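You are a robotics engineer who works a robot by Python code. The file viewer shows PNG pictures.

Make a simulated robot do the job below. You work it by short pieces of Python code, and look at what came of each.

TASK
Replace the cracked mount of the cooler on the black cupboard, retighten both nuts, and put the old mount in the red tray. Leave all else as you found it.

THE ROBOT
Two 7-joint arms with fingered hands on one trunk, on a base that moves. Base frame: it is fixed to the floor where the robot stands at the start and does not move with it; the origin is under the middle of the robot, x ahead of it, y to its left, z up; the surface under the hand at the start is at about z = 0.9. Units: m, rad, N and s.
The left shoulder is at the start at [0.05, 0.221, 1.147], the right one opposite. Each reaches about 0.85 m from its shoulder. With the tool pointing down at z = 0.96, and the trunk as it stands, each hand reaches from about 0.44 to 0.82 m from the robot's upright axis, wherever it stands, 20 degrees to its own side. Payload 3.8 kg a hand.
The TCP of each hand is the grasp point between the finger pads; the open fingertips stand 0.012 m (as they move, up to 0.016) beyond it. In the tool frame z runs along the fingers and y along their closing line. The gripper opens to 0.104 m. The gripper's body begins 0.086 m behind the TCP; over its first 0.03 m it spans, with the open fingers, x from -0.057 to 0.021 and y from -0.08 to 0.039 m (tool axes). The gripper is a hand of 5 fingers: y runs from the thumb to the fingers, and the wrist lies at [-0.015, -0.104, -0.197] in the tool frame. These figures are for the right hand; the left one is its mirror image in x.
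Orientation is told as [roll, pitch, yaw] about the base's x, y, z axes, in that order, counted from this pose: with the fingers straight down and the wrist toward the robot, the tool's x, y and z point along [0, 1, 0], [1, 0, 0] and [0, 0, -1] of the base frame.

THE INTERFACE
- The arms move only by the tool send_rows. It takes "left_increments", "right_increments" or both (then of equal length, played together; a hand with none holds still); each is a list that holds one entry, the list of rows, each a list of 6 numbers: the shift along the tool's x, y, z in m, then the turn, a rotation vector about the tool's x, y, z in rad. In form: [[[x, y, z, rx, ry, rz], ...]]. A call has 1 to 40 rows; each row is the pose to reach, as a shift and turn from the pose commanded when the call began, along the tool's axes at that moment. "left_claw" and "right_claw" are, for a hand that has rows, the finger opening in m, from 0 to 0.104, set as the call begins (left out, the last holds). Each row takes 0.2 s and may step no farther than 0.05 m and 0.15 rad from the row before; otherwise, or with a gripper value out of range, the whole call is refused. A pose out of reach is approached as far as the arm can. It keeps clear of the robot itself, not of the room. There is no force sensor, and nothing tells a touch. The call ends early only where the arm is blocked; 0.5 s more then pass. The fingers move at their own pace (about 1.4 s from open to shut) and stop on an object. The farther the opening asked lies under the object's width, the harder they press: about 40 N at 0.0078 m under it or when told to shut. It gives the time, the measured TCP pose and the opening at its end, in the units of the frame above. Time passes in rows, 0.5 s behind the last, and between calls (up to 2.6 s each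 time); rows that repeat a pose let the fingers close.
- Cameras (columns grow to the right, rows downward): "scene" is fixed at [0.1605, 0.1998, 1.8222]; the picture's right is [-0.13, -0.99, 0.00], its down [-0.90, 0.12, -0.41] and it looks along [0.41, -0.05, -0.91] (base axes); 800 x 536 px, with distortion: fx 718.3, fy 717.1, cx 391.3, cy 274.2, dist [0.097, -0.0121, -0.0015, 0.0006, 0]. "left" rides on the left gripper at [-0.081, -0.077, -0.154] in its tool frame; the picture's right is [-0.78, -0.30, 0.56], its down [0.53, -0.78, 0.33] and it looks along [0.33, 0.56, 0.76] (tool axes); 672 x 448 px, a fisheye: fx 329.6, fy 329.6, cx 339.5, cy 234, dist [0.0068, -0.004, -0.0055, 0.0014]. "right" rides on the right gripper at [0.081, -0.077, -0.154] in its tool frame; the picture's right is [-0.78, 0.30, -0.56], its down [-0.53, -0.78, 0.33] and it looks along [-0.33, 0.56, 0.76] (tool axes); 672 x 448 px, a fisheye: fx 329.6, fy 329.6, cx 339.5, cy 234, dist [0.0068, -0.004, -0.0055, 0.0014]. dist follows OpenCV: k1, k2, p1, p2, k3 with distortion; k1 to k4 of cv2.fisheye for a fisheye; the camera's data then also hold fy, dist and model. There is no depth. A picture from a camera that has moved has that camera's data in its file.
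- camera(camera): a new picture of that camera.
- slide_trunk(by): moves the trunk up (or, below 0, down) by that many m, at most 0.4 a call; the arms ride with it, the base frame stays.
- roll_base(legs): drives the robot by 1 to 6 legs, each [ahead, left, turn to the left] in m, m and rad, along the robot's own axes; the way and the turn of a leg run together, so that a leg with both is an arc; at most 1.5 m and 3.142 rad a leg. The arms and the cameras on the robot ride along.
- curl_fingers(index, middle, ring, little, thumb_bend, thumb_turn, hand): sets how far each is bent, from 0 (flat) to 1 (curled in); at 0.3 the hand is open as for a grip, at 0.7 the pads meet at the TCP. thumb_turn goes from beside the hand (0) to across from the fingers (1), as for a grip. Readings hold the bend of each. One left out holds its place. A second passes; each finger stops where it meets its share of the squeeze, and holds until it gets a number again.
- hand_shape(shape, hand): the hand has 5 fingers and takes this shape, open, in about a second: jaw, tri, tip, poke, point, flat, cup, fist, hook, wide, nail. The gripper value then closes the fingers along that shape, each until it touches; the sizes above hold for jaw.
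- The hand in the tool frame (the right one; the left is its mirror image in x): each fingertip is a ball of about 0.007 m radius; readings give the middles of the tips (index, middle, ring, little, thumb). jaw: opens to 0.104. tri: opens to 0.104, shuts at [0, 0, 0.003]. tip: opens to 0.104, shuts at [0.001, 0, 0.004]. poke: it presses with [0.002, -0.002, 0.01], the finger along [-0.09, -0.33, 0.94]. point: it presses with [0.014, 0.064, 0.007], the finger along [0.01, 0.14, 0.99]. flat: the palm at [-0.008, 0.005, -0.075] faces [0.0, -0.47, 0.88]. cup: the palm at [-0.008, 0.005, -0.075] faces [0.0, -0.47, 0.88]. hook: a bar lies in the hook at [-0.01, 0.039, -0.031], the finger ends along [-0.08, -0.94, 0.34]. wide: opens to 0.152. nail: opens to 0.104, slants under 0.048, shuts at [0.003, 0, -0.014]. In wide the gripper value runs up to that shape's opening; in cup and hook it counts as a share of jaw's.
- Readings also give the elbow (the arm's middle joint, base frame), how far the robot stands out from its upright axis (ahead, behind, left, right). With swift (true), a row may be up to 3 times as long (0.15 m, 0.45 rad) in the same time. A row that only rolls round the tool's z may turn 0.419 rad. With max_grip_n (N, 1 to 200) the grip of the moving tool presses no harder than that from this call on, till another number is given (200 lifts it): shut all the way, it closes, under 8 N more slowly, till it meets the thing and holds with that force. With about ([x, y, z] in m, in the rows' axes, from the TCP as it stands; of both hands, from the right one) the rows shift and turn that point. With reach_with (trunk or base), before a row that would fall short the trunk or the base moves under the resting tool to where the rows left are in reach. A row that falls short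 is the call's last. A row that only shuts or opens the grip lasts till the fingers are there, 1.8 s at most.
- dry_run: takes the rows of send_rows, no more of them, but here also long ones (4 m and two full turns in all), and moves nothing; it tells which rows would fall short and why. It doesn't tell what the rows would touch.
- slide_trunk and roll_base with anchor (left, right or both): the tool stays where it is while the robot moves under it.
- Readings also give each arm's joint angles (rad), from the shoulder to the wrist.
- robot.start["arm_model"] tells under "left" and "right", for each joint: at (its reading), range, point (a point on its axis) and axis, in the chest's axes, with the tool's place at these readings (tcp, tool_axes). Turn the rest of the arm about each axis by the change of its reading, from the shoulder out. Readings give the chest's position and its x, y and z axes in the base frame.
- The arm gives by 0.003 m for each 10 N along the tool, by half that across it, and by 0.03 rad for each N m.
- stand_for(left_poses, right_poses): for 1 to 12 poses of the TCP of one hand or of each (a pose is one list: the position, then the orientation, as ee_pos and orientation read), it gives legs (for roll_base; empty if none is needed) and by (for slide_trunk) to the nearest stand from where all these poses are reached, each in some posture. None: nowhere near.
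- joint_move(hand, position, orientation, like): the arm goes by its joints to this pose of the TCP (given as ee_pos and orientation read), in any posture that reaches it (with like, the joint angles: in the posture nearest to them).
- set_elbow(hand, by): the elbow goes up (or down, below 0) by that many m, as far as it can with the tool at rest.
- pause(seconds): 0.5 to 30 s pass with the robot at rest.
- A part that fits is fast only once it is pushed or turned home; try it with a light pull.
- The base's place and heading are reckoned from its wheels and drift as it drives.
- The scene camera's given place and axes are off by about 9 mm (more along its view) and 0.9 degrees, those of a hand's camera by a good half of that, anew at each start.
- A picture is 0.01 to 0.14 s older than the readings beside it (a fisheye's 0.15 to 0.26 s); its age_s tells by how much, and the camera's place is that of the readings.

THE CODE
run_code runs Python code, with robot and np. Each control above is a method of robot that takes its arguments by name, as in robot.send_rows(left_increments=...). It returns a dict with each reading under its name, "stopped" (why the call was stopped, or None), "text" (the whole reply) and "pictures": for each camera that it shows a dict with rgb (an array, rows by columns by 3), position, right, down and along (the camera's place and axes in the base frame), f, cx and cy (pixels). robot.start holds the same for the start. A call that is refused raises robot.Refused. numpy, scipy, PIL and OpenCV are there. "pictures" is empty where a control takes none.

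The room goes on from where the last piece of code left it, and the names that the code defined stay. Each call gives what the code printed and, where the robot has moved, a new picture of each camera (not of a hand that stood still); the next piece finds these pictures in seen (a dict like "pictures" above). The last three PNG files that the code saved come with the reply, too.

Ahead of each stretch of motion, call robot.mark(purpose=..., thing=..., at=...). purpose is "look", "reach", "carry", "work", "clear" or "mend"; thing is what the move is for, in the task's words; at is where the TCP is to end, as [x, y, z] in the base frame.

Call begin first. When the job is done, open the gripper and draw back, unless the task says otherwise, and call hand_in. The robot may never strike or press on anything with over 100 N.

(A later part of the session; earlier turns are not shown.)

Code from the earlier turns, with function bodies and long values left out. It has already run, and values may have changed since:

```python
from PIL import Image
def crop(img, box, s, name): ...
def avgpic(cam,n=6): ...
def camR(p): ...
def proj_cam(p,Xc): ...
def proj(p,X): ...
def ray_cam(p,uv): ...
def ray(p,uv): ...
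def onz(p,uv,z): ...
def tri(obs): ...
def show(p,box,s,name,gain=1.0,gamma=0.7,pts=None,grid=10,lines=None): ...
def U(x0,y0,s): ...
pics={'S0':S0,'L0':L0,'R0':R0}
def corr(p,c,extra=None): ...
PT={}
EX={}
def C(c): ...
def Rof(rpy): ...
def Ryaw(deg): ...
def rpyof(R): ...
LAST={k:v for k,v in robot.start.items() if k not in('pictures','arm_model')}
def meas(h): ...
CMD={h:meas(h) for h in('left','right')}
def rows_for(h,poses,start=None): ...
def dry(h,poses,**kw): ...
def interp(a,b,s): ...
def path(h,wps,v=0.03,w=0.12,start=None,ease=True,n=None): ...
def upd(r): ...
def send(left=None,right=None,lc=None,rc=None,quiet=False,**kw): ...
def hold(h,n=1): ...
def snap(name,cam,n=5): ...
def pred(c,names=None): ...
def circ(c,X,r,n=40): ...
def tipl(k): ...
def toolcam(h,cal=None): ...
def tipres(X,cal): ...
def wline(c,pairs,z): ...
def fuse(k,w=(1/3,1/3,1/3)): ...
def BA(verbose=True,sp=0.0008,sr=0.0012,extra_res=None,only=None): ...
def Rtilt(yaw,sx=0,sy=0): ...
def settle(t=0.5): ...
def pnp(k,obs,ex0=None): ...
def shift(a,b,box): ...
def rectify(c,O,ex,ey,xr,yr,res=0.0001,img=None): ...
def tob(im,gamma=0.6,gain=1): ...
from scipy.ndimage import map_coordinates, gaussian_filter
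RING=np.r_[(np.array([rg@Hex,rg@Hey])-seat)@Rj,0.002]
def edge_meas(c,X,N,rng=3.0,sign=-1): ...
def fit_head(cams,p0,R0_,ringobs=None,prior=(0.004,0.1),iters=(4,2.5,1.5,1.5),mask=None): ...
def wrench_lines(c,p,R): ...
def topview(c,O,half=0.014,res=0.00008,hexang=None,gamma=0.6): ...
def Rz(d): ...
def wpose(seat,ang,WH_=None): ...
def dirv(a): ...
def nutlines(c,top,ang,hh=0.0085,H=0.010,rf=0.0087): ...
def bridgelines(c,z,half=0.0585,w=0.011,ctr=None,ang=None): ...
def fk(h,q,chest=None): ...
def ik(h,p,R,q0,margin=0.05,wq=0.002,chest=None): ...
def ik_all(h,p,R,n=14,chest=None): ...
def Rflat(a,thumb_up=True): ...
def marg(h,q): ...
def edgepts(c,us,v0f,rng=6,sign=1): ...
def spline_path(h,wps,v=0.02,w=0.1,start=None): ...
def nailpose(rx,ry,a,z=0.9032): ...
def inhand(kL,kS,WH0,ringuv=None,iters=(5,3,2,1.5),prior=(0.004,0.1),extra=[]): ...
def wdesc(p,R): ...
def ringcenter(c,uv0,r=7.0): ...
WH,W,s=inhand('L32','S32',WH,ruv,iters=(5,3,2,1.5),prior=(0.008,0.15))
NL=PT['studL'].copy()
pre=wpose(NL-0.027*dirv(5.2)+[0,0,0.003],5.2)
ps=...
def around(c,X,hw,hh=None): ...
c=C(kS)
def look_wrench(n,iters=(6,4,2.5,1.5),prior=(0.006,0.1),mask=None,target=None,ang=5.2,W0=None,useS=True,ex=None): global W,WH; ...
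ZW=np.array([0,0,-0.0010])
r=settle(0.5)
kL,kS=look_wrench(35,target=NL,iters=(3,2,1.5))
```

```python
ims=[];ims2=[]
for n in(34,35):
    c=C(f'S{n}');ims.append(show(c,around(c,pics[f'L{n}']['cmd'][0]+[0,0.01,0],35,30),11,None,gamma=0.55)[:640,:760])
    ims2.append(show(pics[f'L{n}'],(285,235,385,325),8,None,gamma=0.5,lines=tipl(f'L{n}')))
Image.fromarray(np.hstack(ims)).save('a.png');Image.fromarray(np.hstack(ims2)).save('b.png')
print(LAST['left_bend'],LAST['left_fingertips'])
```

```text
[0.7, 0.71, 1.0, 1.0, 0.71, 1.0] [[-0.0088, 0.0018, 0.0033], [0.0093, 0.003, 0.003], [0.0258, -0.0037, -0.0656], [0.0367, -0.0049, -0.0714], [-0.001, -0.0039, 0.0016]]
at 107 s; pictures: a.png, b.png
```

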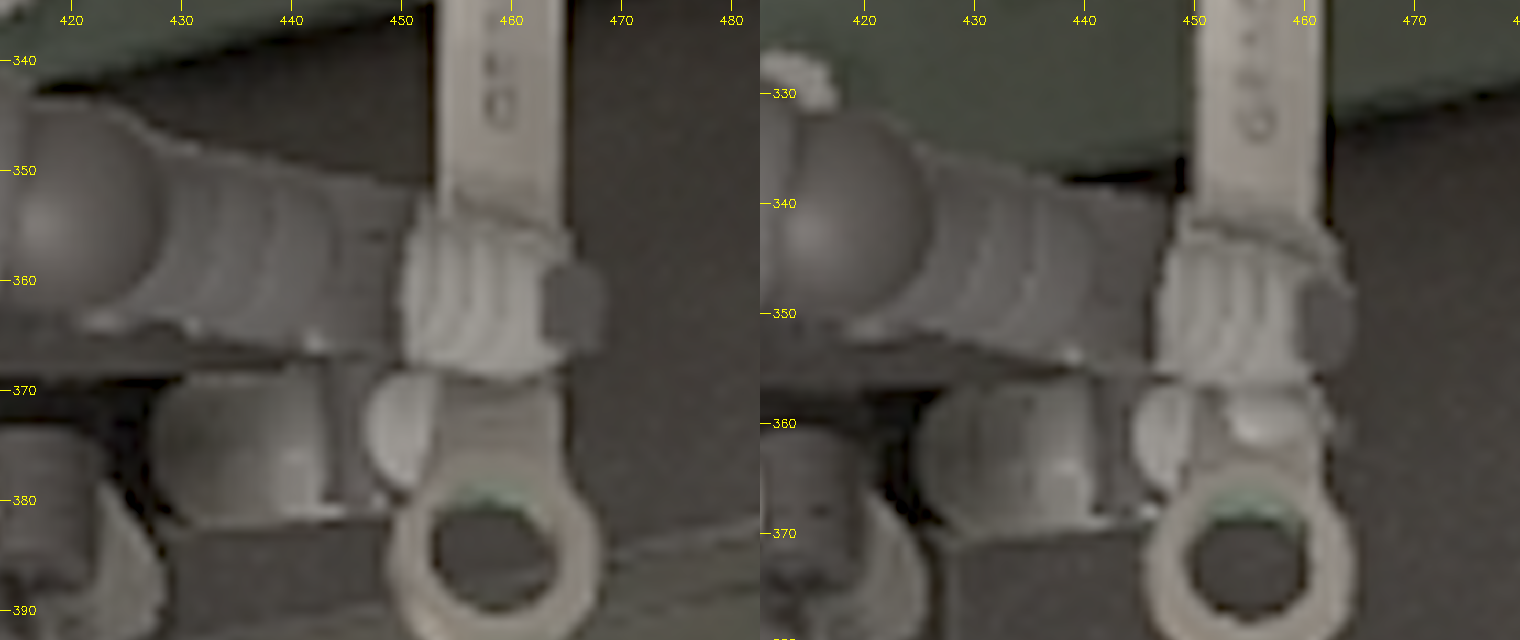

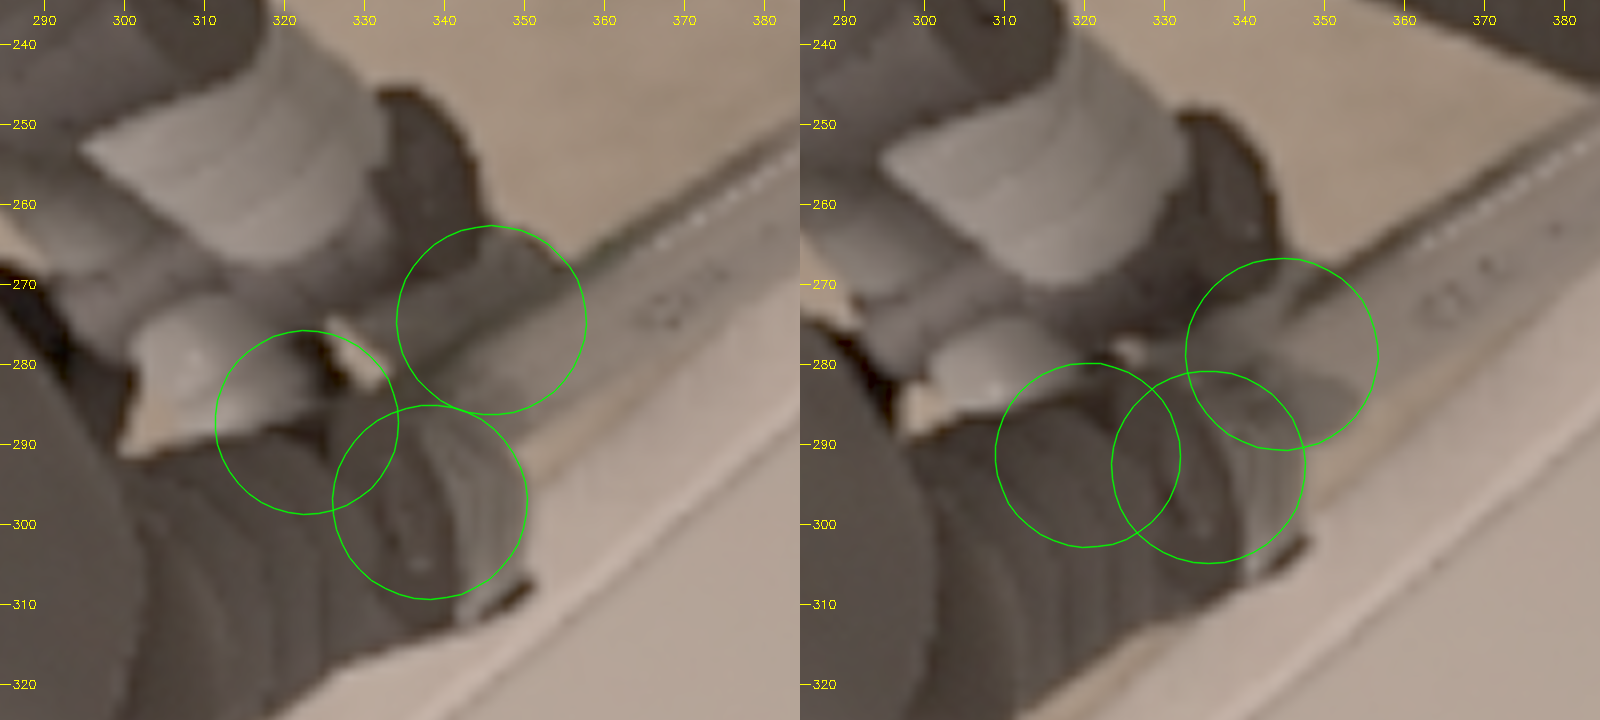

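```python
r=send(left=hold('left',3),lc=0.0,max_grip_n=18);print(r['left_fingertips'],r['left_bend'])
r=settle(0.5);print(r['left_fingertips'],r['left_bend'])
kL,kS=look_wrench(36,target=NL,iters=(3,2,1.5))
def gripview(n,name='b.png'):
    c=C(f'S{n}');a=show(c,around(c,pics[f'L{n}']['cmd'][0]+[0,0.005,0],32,32),11,None,gamma=0.55)[:690,:690]
    b=show(pics[f'L{n}'],(285,235,385,325),8,None,gamma=0.5)[:690]
    Image.fromarray(np.hstack([a,b])).save(name)
gripview(36)
```

```text
t=107.7 left cmd [0.4098 0.0982 0.9942] [-13.1  80.7  68.9] err mm [-0.1  1.7  0.2] deg [-0.19 -0.12 -0.19] grip 0.0
[[-0.0082, 0.0024, 0.0044], [0.0092, 0.0033, 0.0046], [0.0258, -0.0037, -0.0656], [0.0367, -0.0049, -0.0714], [-0.0007, -0.0047, 0.0023]] [0.7, 0.71, 1.0, 1.0, 0.72, 1.0]
[[-0.0082, 0.0024, 0.0044], [0.0106, 0.0026, 0.003], [0.0258, -0.0037, -0.0656], [0.0367, -0.0049, -0.0714], [0.0004, -0.0057, 0.0033]] [0.7, 0.71, 1.0, 1.0, 0.71, 1.0]
seat [0.5322 0.0774 0.9991] jaw dir 5.1 roll -0.8 pitch(down) -0.2 in tool [-0.1242 -0.0008  0.0032] cost 47.0 240 ring in tool [ 0.0267 -0.0071 -0.0014] ring px res [0. 0.]
seat rel nut: along -0.8 lateral(left) 0.0 up -1.7 mm
at 108 s; pictures: scene, a.png, b.png
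```

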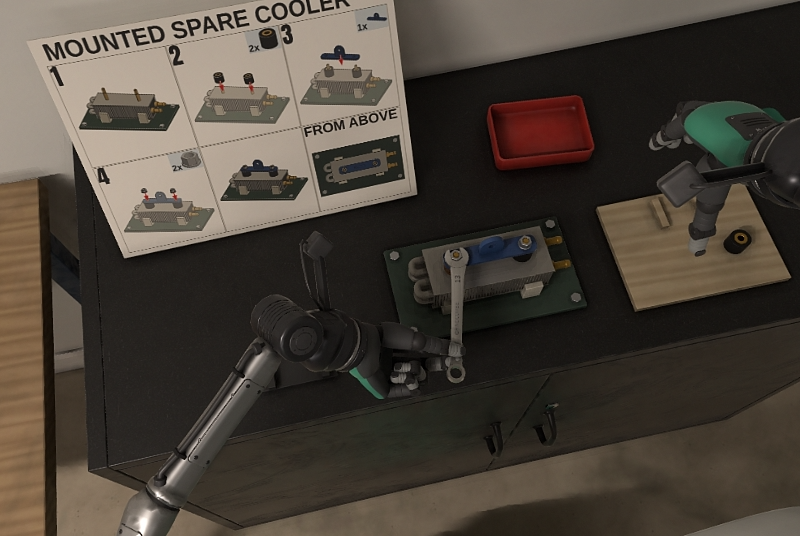

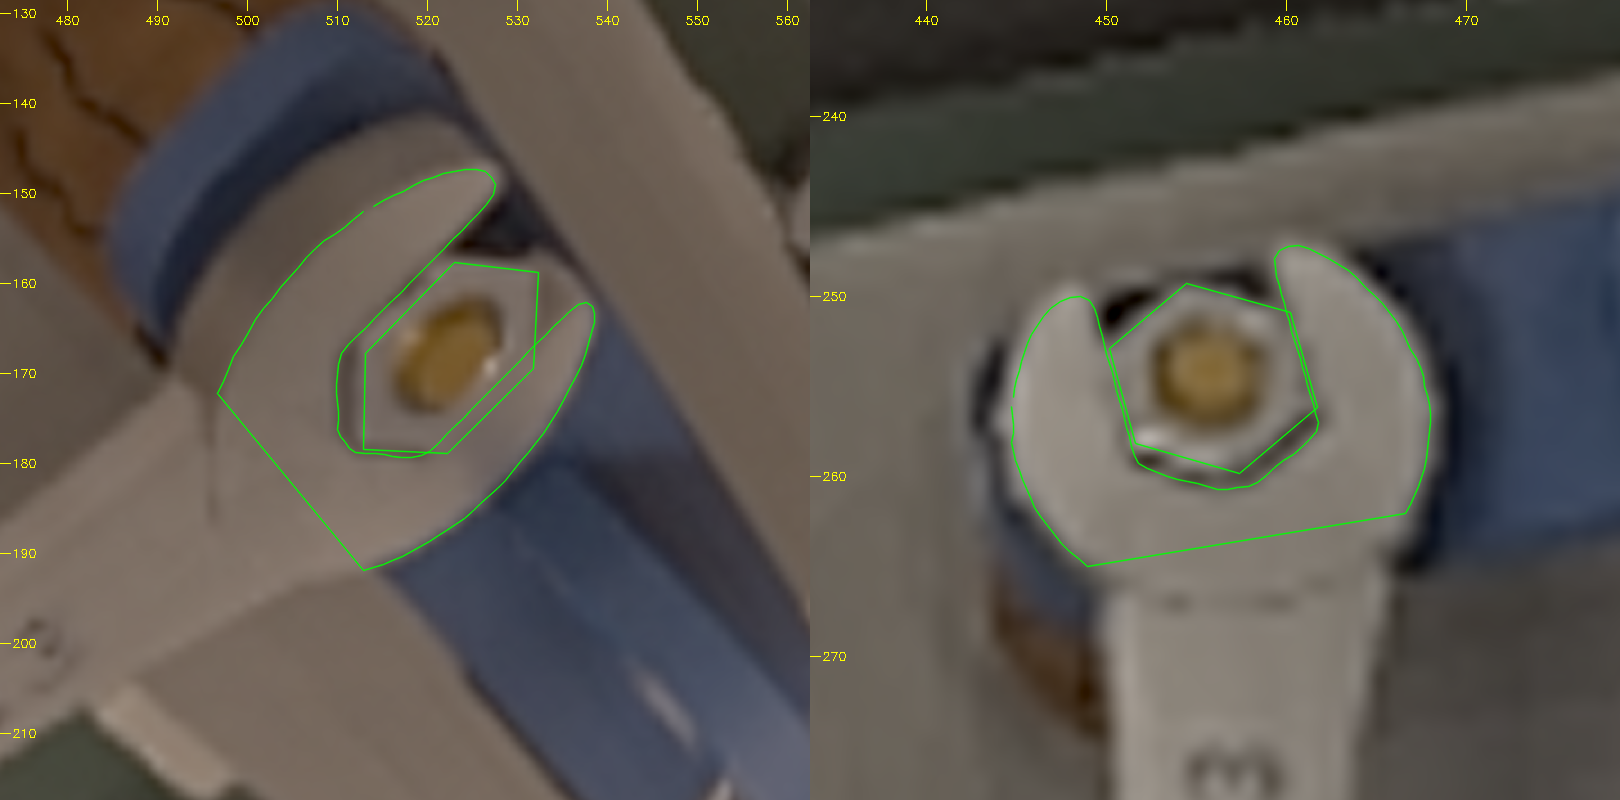

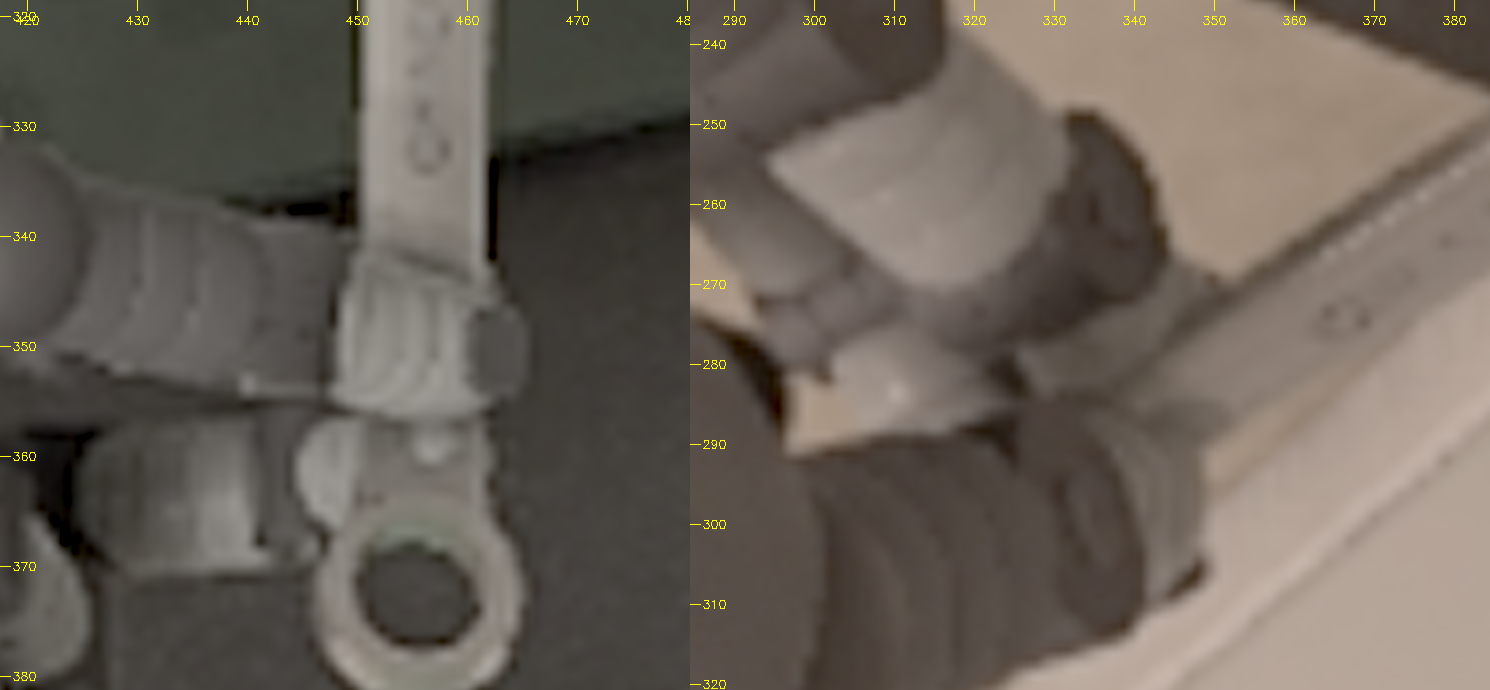

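```python
def arc(center,degs,start=None,h='left',dz=0):
    p0,R0_=start or CMD[h];c=np.array([center[0],center[1],0])
    return [(c+Rz(d)@(p0-c)+[0,0,dz*d/degs[-1]],Rz(d)@R0_) for d in degs]
def hexangle(c,top,a0,rng=30,show_=False):
    "best hexagon angle from the edge strength of the nut's top"
    img=gaussian_filter(c['f32'].mean(2),0.5);best=[]
    for a in np.arange(a0-rng,a0+rng,1.0):
        sc=0
        for k in range(6):
            n=dirv(a+30+60*k);t=dirv(a+120+60*k);s=np.linspace(-0.003,0.003,7)
            X=top+0.0065*n+np.outer(s,t)
            ui=proj(c,X-0.0005*n);uo=proj(c,X+0.0005*n)
            sc+=abs(np.mean(map_coordinates(img,ui.T[::-1],order=1)-map_coordinates(img,uo.T[::-1],order=1)))
        best.append((sc,a))
    return max(best)[1]
ARC0=CMD['left']
r=send(left=arc(NL,[1,2,3,4,5]),lc=0.0,max_grip_n=25);r=settle(0.5);print(r['left_fingertips'])
kL,kS=look_wrench(37,target=NL,ang=8,iters=(5,3,2,1.5),W0=(W[0],Rz(3)@W[1]));gripview(37)
```

```text
t=109.6 left cmd [0.4084 0.0874 0.9942] [-13.1  80.7  73.9] err mm [-1.3  1.1  0.3] deg [0.16 0.23 0.18] grip 0.0
[[-0.0092, 0.0012, 0.004], [0.0069, 0.003, 0.0031], [0.0258, -0.0037, -0.0656], [0.0367, -0.0049, -0.0714], [-0.0001, -0.0051, 0.002]]
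seat [0.532  0.0776 1.0002] jaw dir 10.3 roll -1.1 pitch(down) -0.1 in tool [-0.124  -0.0019  0.0028] cost 42.3 235 ring in tool [ 0.027  -0.0086 -0.0017] ring px res [0.1 0.1]
seat rel nut: along -1.0 lateral(left) 0.4 up -0.6 mm
at 110 s; pictures: scene, left, a.png, b.png
```

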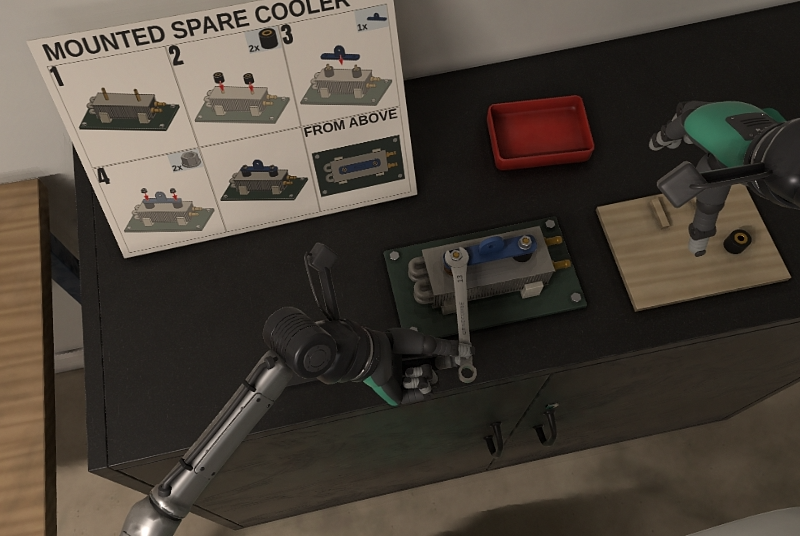

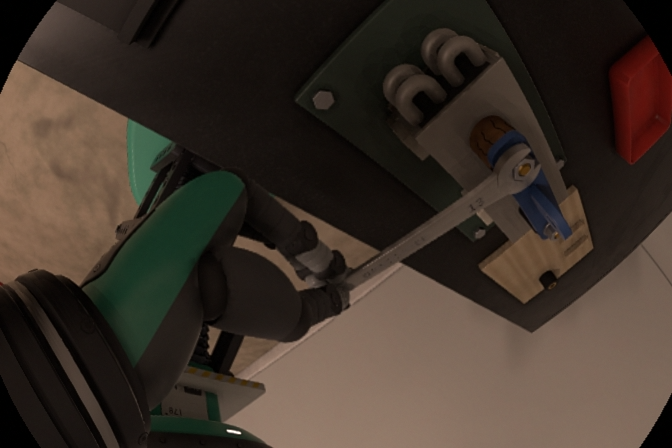

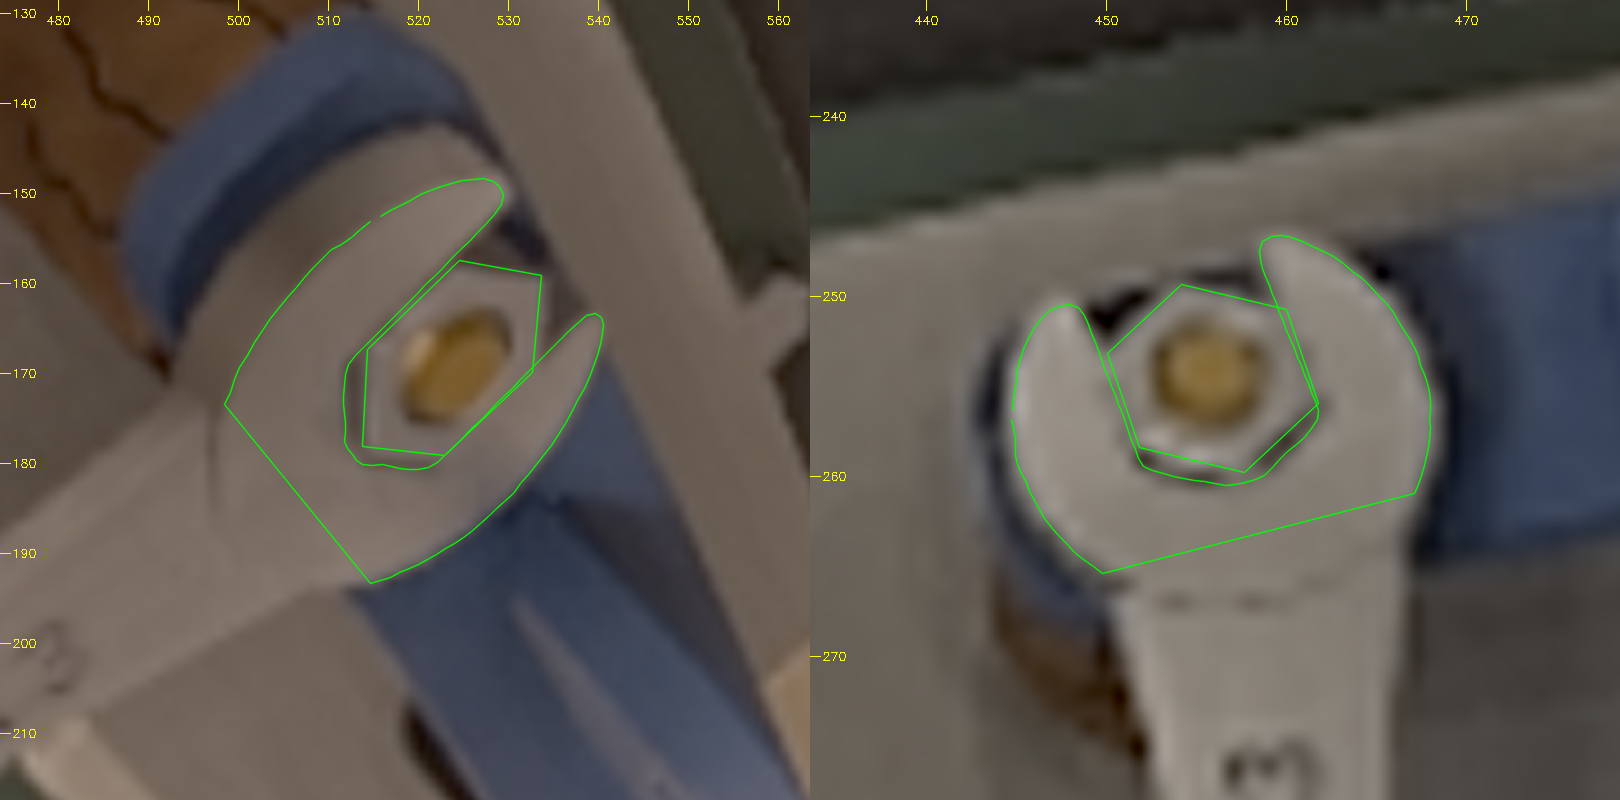

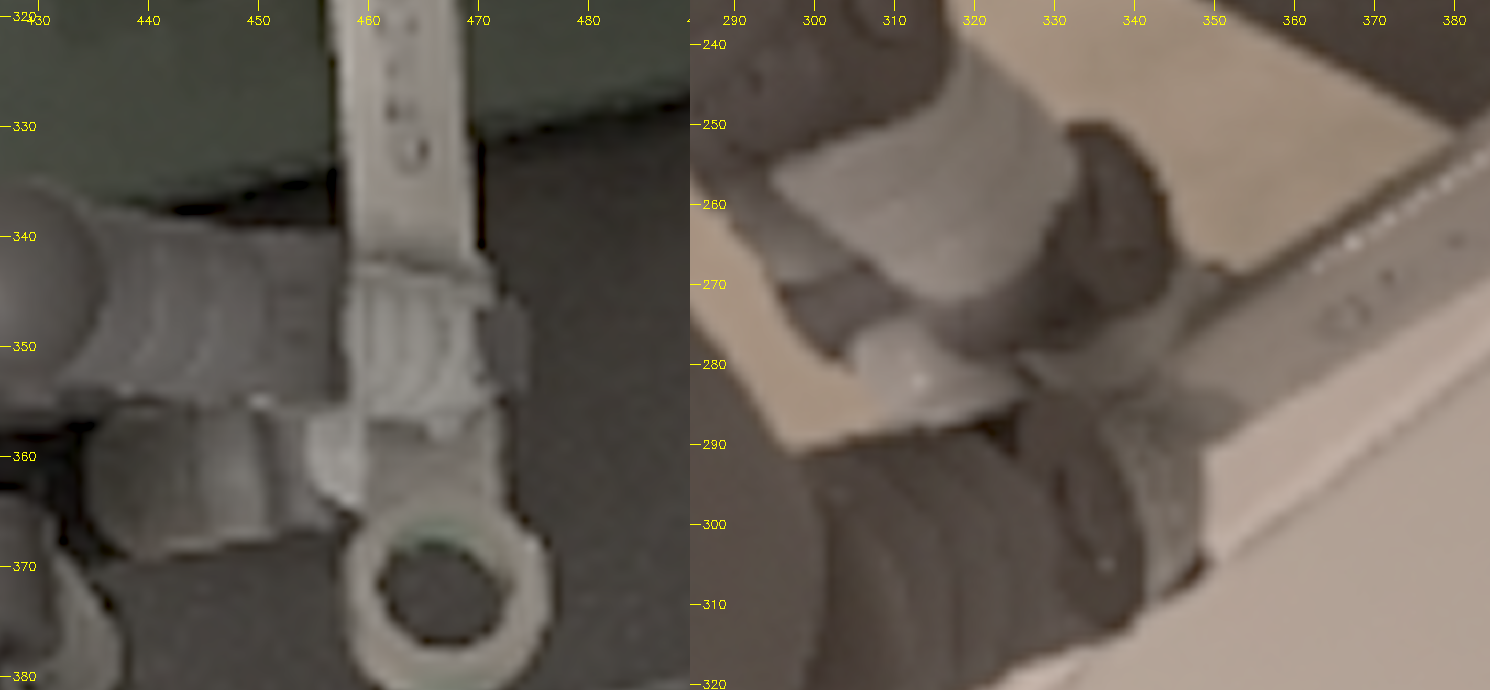

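```python
r=send(left=arc(NL,[1.2,2.4,3.6,4.8,6]));r=settle(0.5);print(r['left_fingertips'],np.round((meas('left')[0]-CMD['left'][0])@CMD['left'][1]*1000,1))
kL,kS=look_wrench(38,target=NL,ang=12,iters=(5,3,2,1.5),W0=(W[0],Rz(4)@W[1]));gripview(38)
print([hexangle(C(f'S{n}'),NL-[0,0,0.0006],10) for n in(34,36,37,38)])
```

```text
t=111.5 left cmd [0.4081 0.0743 0.9942] [-13.1  80.7  79.9] err mm [-1.2  0.5 -0.9] deg [ 0.11 -0.25 -0.08] grip 0.0
[[-0.0076, 0.0019, 0.0037], [0.0078, 0.0025, 0.0032], [0.0258, -0.0037, -0.0656], [0.0367, -0.0049, -0.0714], [-0.0001, -0.0051, 0.002]] [ 0.7  1.1 -0.5]
seat [0.5311 0.0774 0.9997] jaw dir 15.9 roll -0.8 pitch(down) 0.2 in tool [-0.1232 -0.0014  0.0029] cost 62.7 237 ring in tool [ 0.0277 -0.0087 -0.0024] ring px res [ 0.1 -0.9]
seat rel nut: along -1.8 lateral(left) 0.4 up -1.1 mm
[np.float64(7.0), np.float64(8.0), np.float64(8.0), np.float64(15.0)]
at 112 s; pictures: scene, left, a.png, b.png
```

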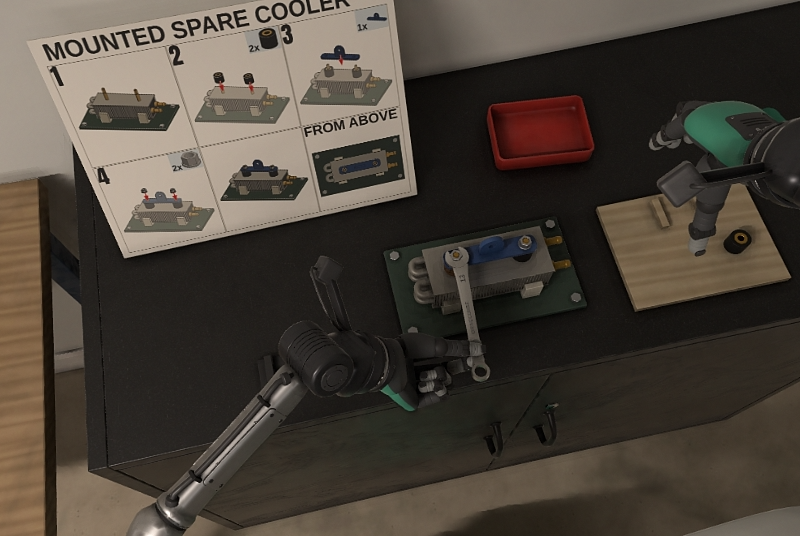

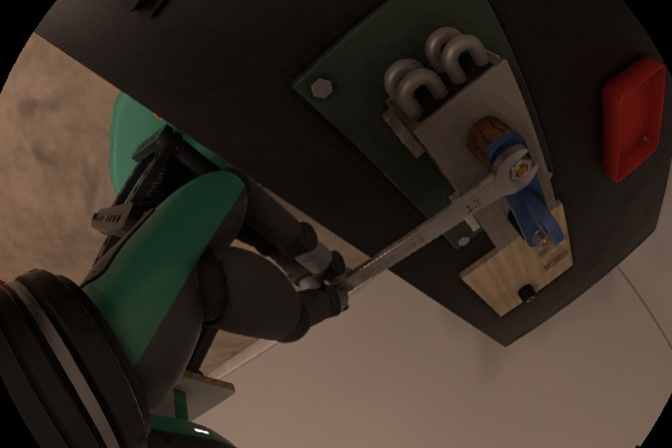

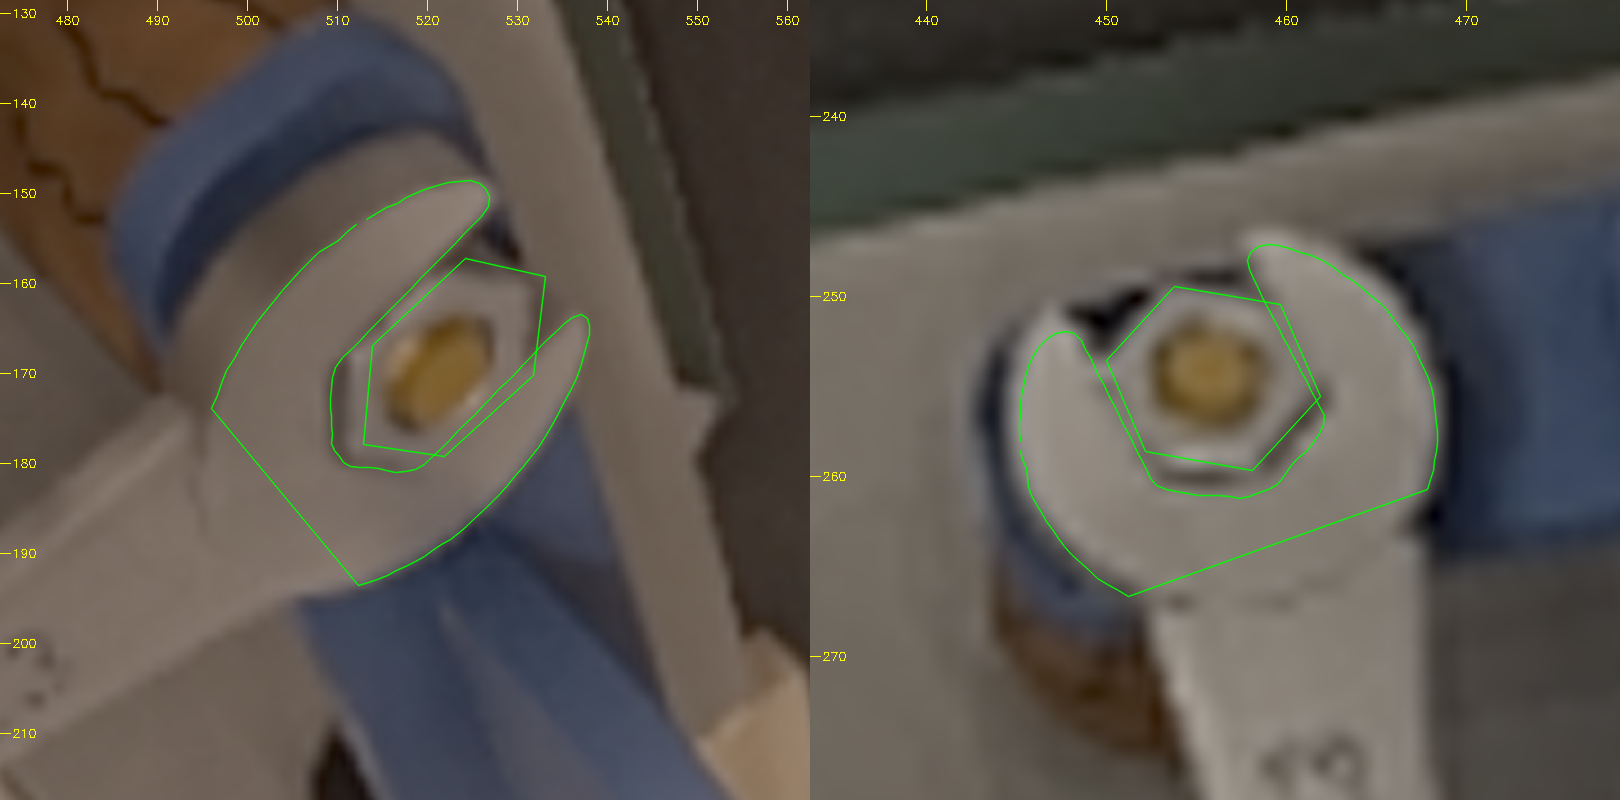

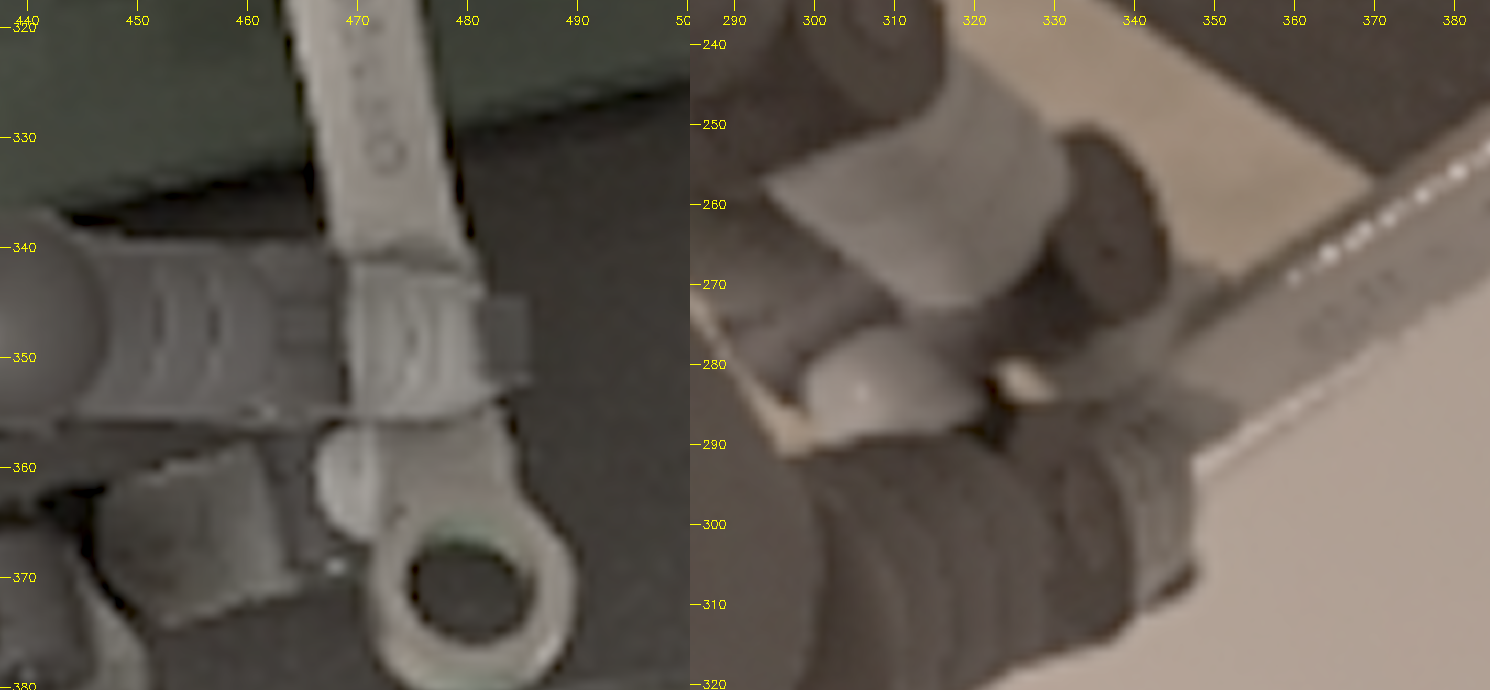

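```python
def terr(h='left'): return np.round((meas(h)[0]-CMD[h][0])@CMD[h][1]*1000,1)
r=send(left=arc(NL,list(np.linspace(2,16,8))));r=settle(0.5);print(r['left_fingertips'],terr())
kL,kS=look_wrench(39,target=NL,ang=28,iters=(5,3,2,1.5),W0=(W[0],Rz(16)@W[1]));gripview(39)
print(hexangle(C('S39'),NL-[0,0,0.0006],25),r['left_joint angles'])
Image.fromarray(np.hstack([topview(C(f'S{n}'),NL-[0,0,0.0006]) for n in(34,37,38,39)])).save('c.png')
```

```text
t=114.0 left cmd [0.4138 0.04   0.9942] [-13.1  80.7  95.9] err mm [-0.7  1.1  2. ] deg [-0.19  0.04  0.05] grip 0.0
[[-0.0084, 0.0025, 0.0043], [0.0088, 0.0027, 0.0027], [0.0258, -0.0037, -0.0656], [0.0367, -0.0049, -0.0714], [0.0002, -0.0056, 0.0031]] [ 0.4 -1.7 -1.7]
seat [0.5319 0.077  0.9998] jaw dir 31.9 roll -1.1 pitch(down) 0.2 in tool [-0.1239 -0.0015  0.003 ] cost 49.1 242 ring in tool [ 0.027  -0.0089 -0.0023] ring px res [-0.  -0.4]
seat rel nut: along -1.1 lateral(left) 0.2 up -1.0 mm
36.0 [0.89, 1.119, -0.782, 2.379, 1.442, -1.054, 2.972]
at 114 s; pictures: scene, left, a.png, b.png, c.png
```

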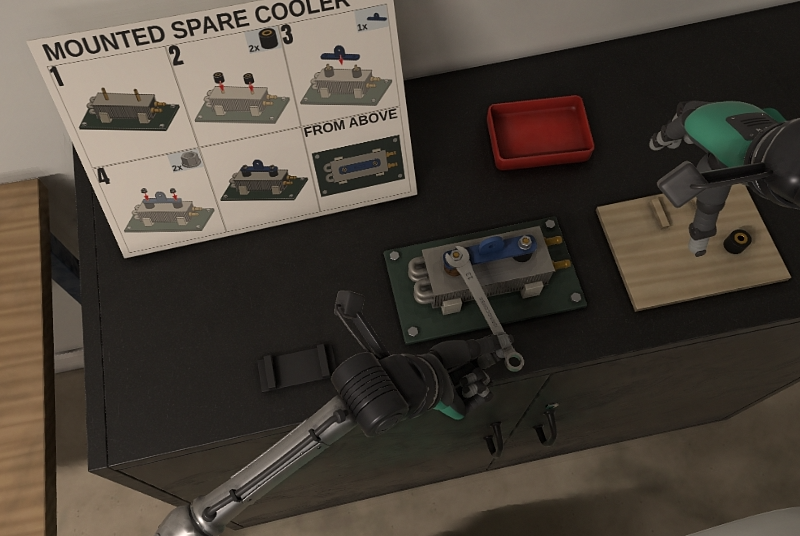

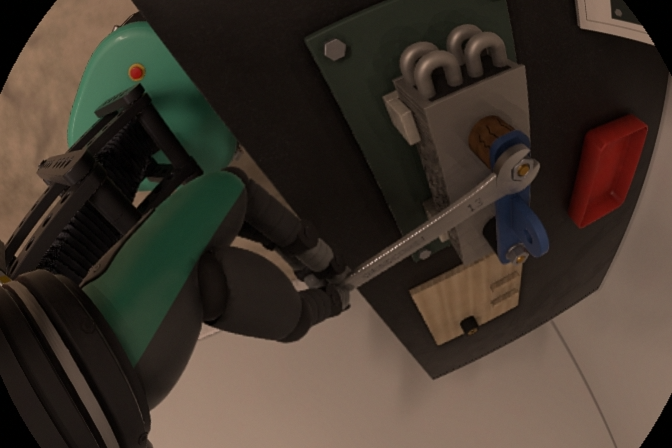

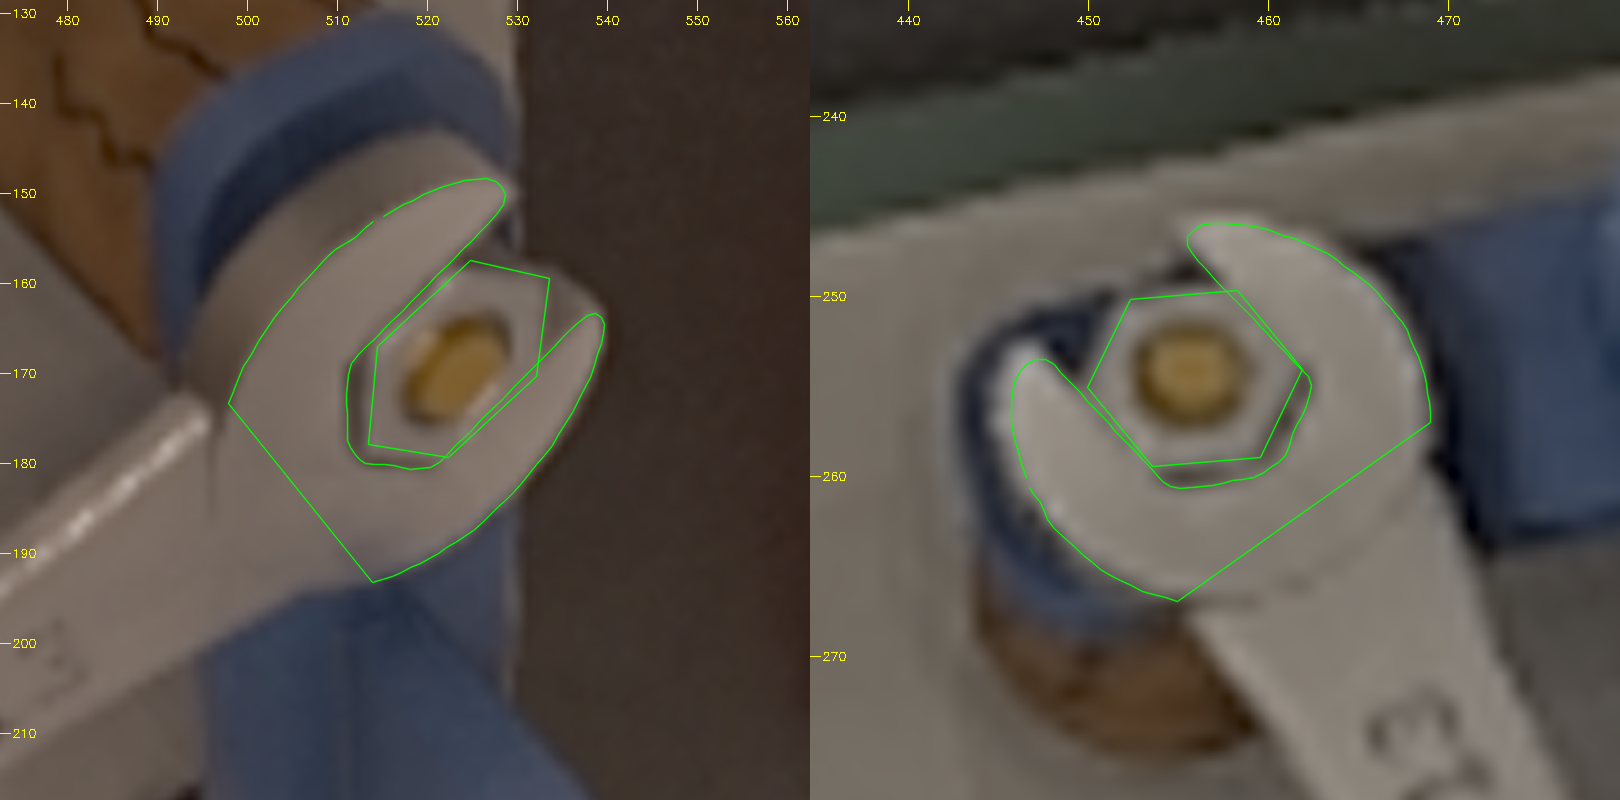

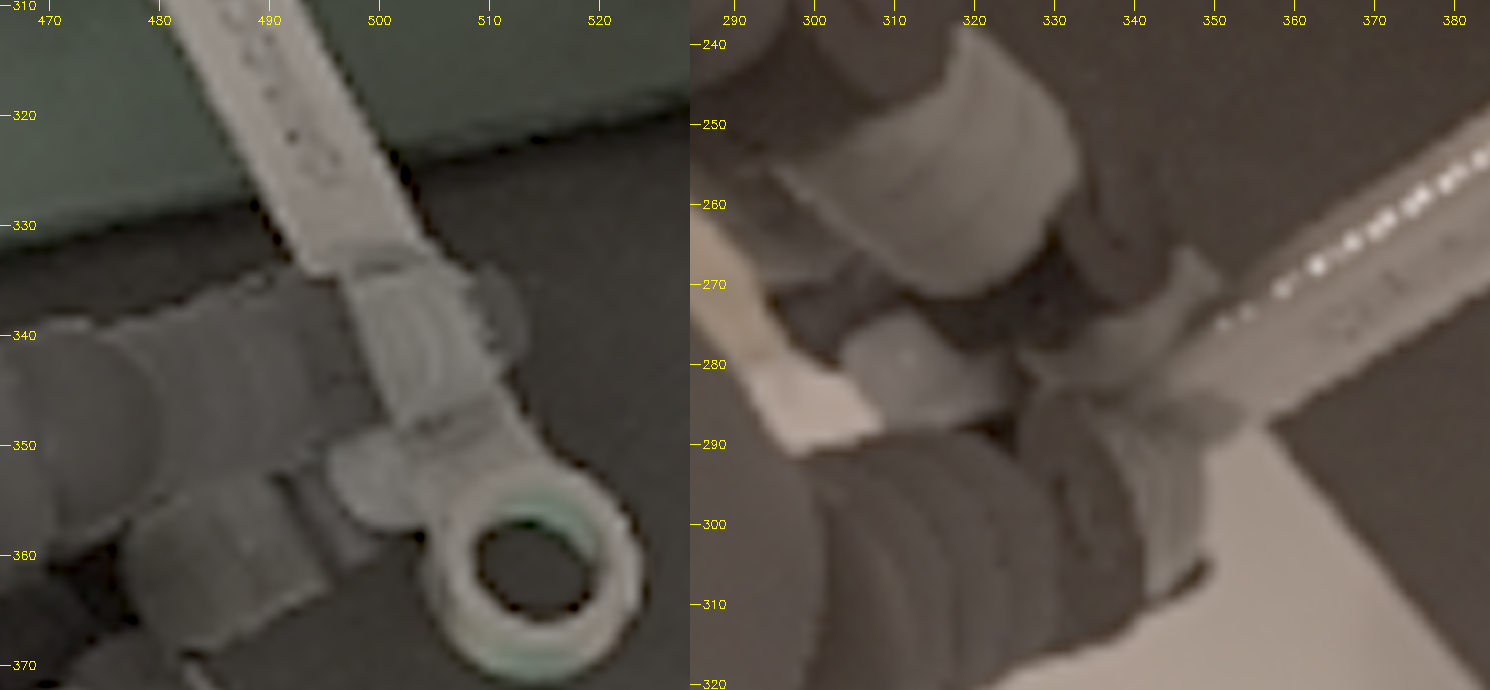

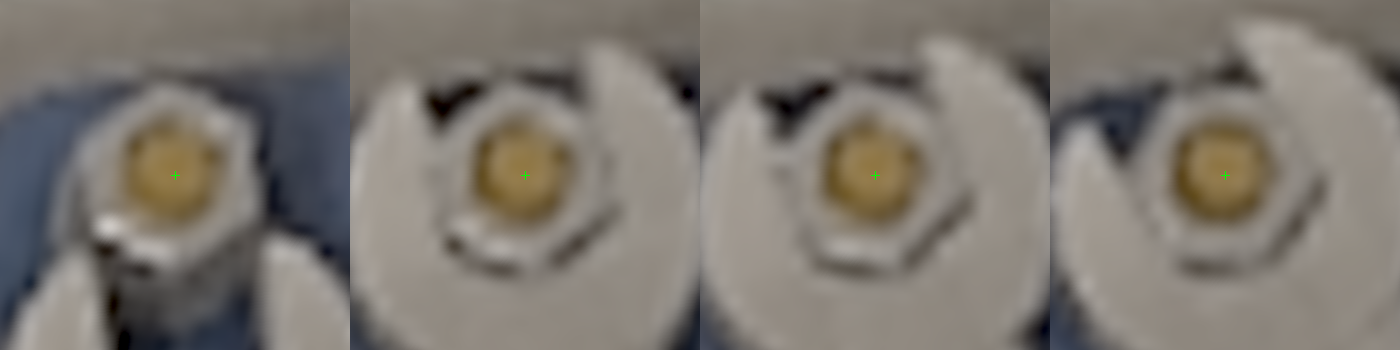

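```python
print(dry('left',arc(NL,list(np.linspace(3,45,15))))['text'][:420])
q=np.array(LAST['left_joint angles'])
for p,R in arc(NL,[5,10,15,20,25,30,35]):
    q,e=ik('left',p,R,q,margin=0.02);print(np.round(q,2),round(e,4),np.round(fk('left',q)[2][3],3))
```

```text
left hand would fall short: row 14, 15 (row 14: the arm would meet the robot's body; short by 0.009 m and 0.07 rad; another posture of the arm reaches the last pose; with reach_with the robot looks for a place from which the rows are in reach)
left fingertips at the last pose, as now bent (base frame): [[0.482, -0.026, 0.993], [0.474, -0.041, 0.992], [0.406, -0.027, 1.009], [0.397, -0.035, 1.01], [0.479, -0.034, 1.00
[ 0.5   0.65 -0.37  2.4   1.11 -1.49  2.98] 0.0001 [0.159 0.39  0.933]
[ 0.43  0.41 -0.34  2.42  0.88 -1.66  2.98] 0.0 [0.153 0.329 0.895]
[ 0.39  0.25 -0.35  2.43  0.68 -1.75  2.98] 0.0 [0.147 0.283 0.877]
[ 0.36  0.12 -0.39  2.43  0.49 -1.8   2.98] 0.0 [0.14  0.245 0.869]
[ 0.34  0.01 -0.44  2.41  0.31 -1.82  2.98] 0.0 [0.133 0.211 0.866]
[ 0.31 -0.09 -0.48  2.39  0.14 -1.82  2.98] 0.0 [0.125 0.181 0.866]
[ 0.28 -0.19 -0.52  2.35 -0.03 -1.8   2.98] 0.0 [0.115 0.152 0.869]
at 114 s; pictures: scene
```

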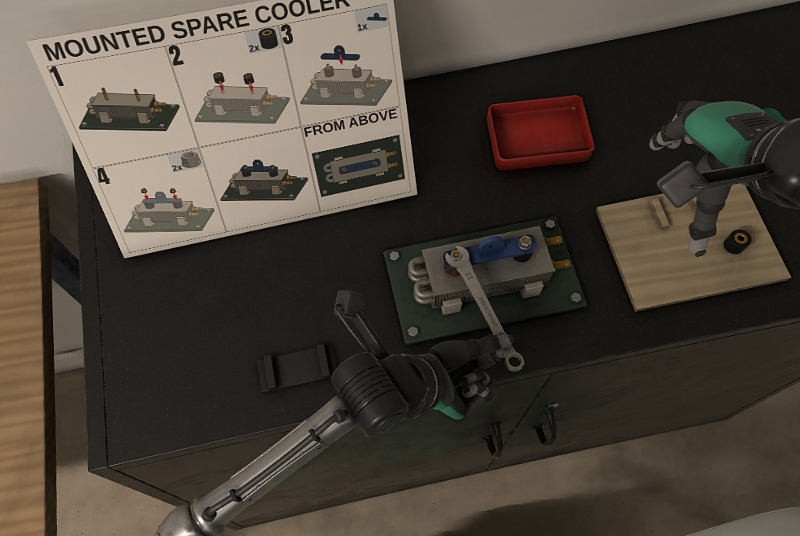

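```python
r=send(left=arc(NL,[-1.5]),lc=0.0,max_grip_n=20)
p0,R0_=CMD['left']
r=send(left=path('left',[(p0-0.020*dirv(30.5),R0_)],v=0.004));r=settle(0.5);print(r['left_fingertips'],terr())
kL,kS=look_wrench(40,target=NL,ang=30,iters=(6,4,2,1.5));gripview(40)
print(hexangle(C('S40'),NL-[0,0,0.0006],25),hexangle(C('L40'),NL-[0,0,0.0006],25))
```

```text
t=115.1 left cmd [0.4128 0.0431 0.9942] [-13.1  80.7  94.4] err mm [-0.7  0.2  0.6] deg [-0.03  0.13 -0.05] grip 0.0
t=117.1 left cmd [0.3956 0.033  0.9942] [-13.1  80.7  94.4] err mm [ 0.6  0.  -0. ] deg [-0.09  0.14  0.12] grip 0.0
[[-0.0057, 0.0015, 0.0041], [0.01, 0.0012, 0.0031], [0.0258, -0.0037, -0.0656], [0.0367, -0.0049, -0.0714], [0.001, -0.0066, 0.0035]] [-0.7 -0.2  0.1]
seat [0.5166 0.0628 0.9982] jaw dir 27.5 roll -6.6 pitch(down) 10.3 in tool [-0.1244 -0.0006  0.0077] cost 48.6 211 ring in tool [ 0.0223 -0.0326 -0.0099] ring px res [0.1 7.1]
seat rel nut: along -21.5 lateral(left) -4.5 up -2.6 mm
30.0 20.0
at 118 s; pictures: scene, left, a.png, b.png
```

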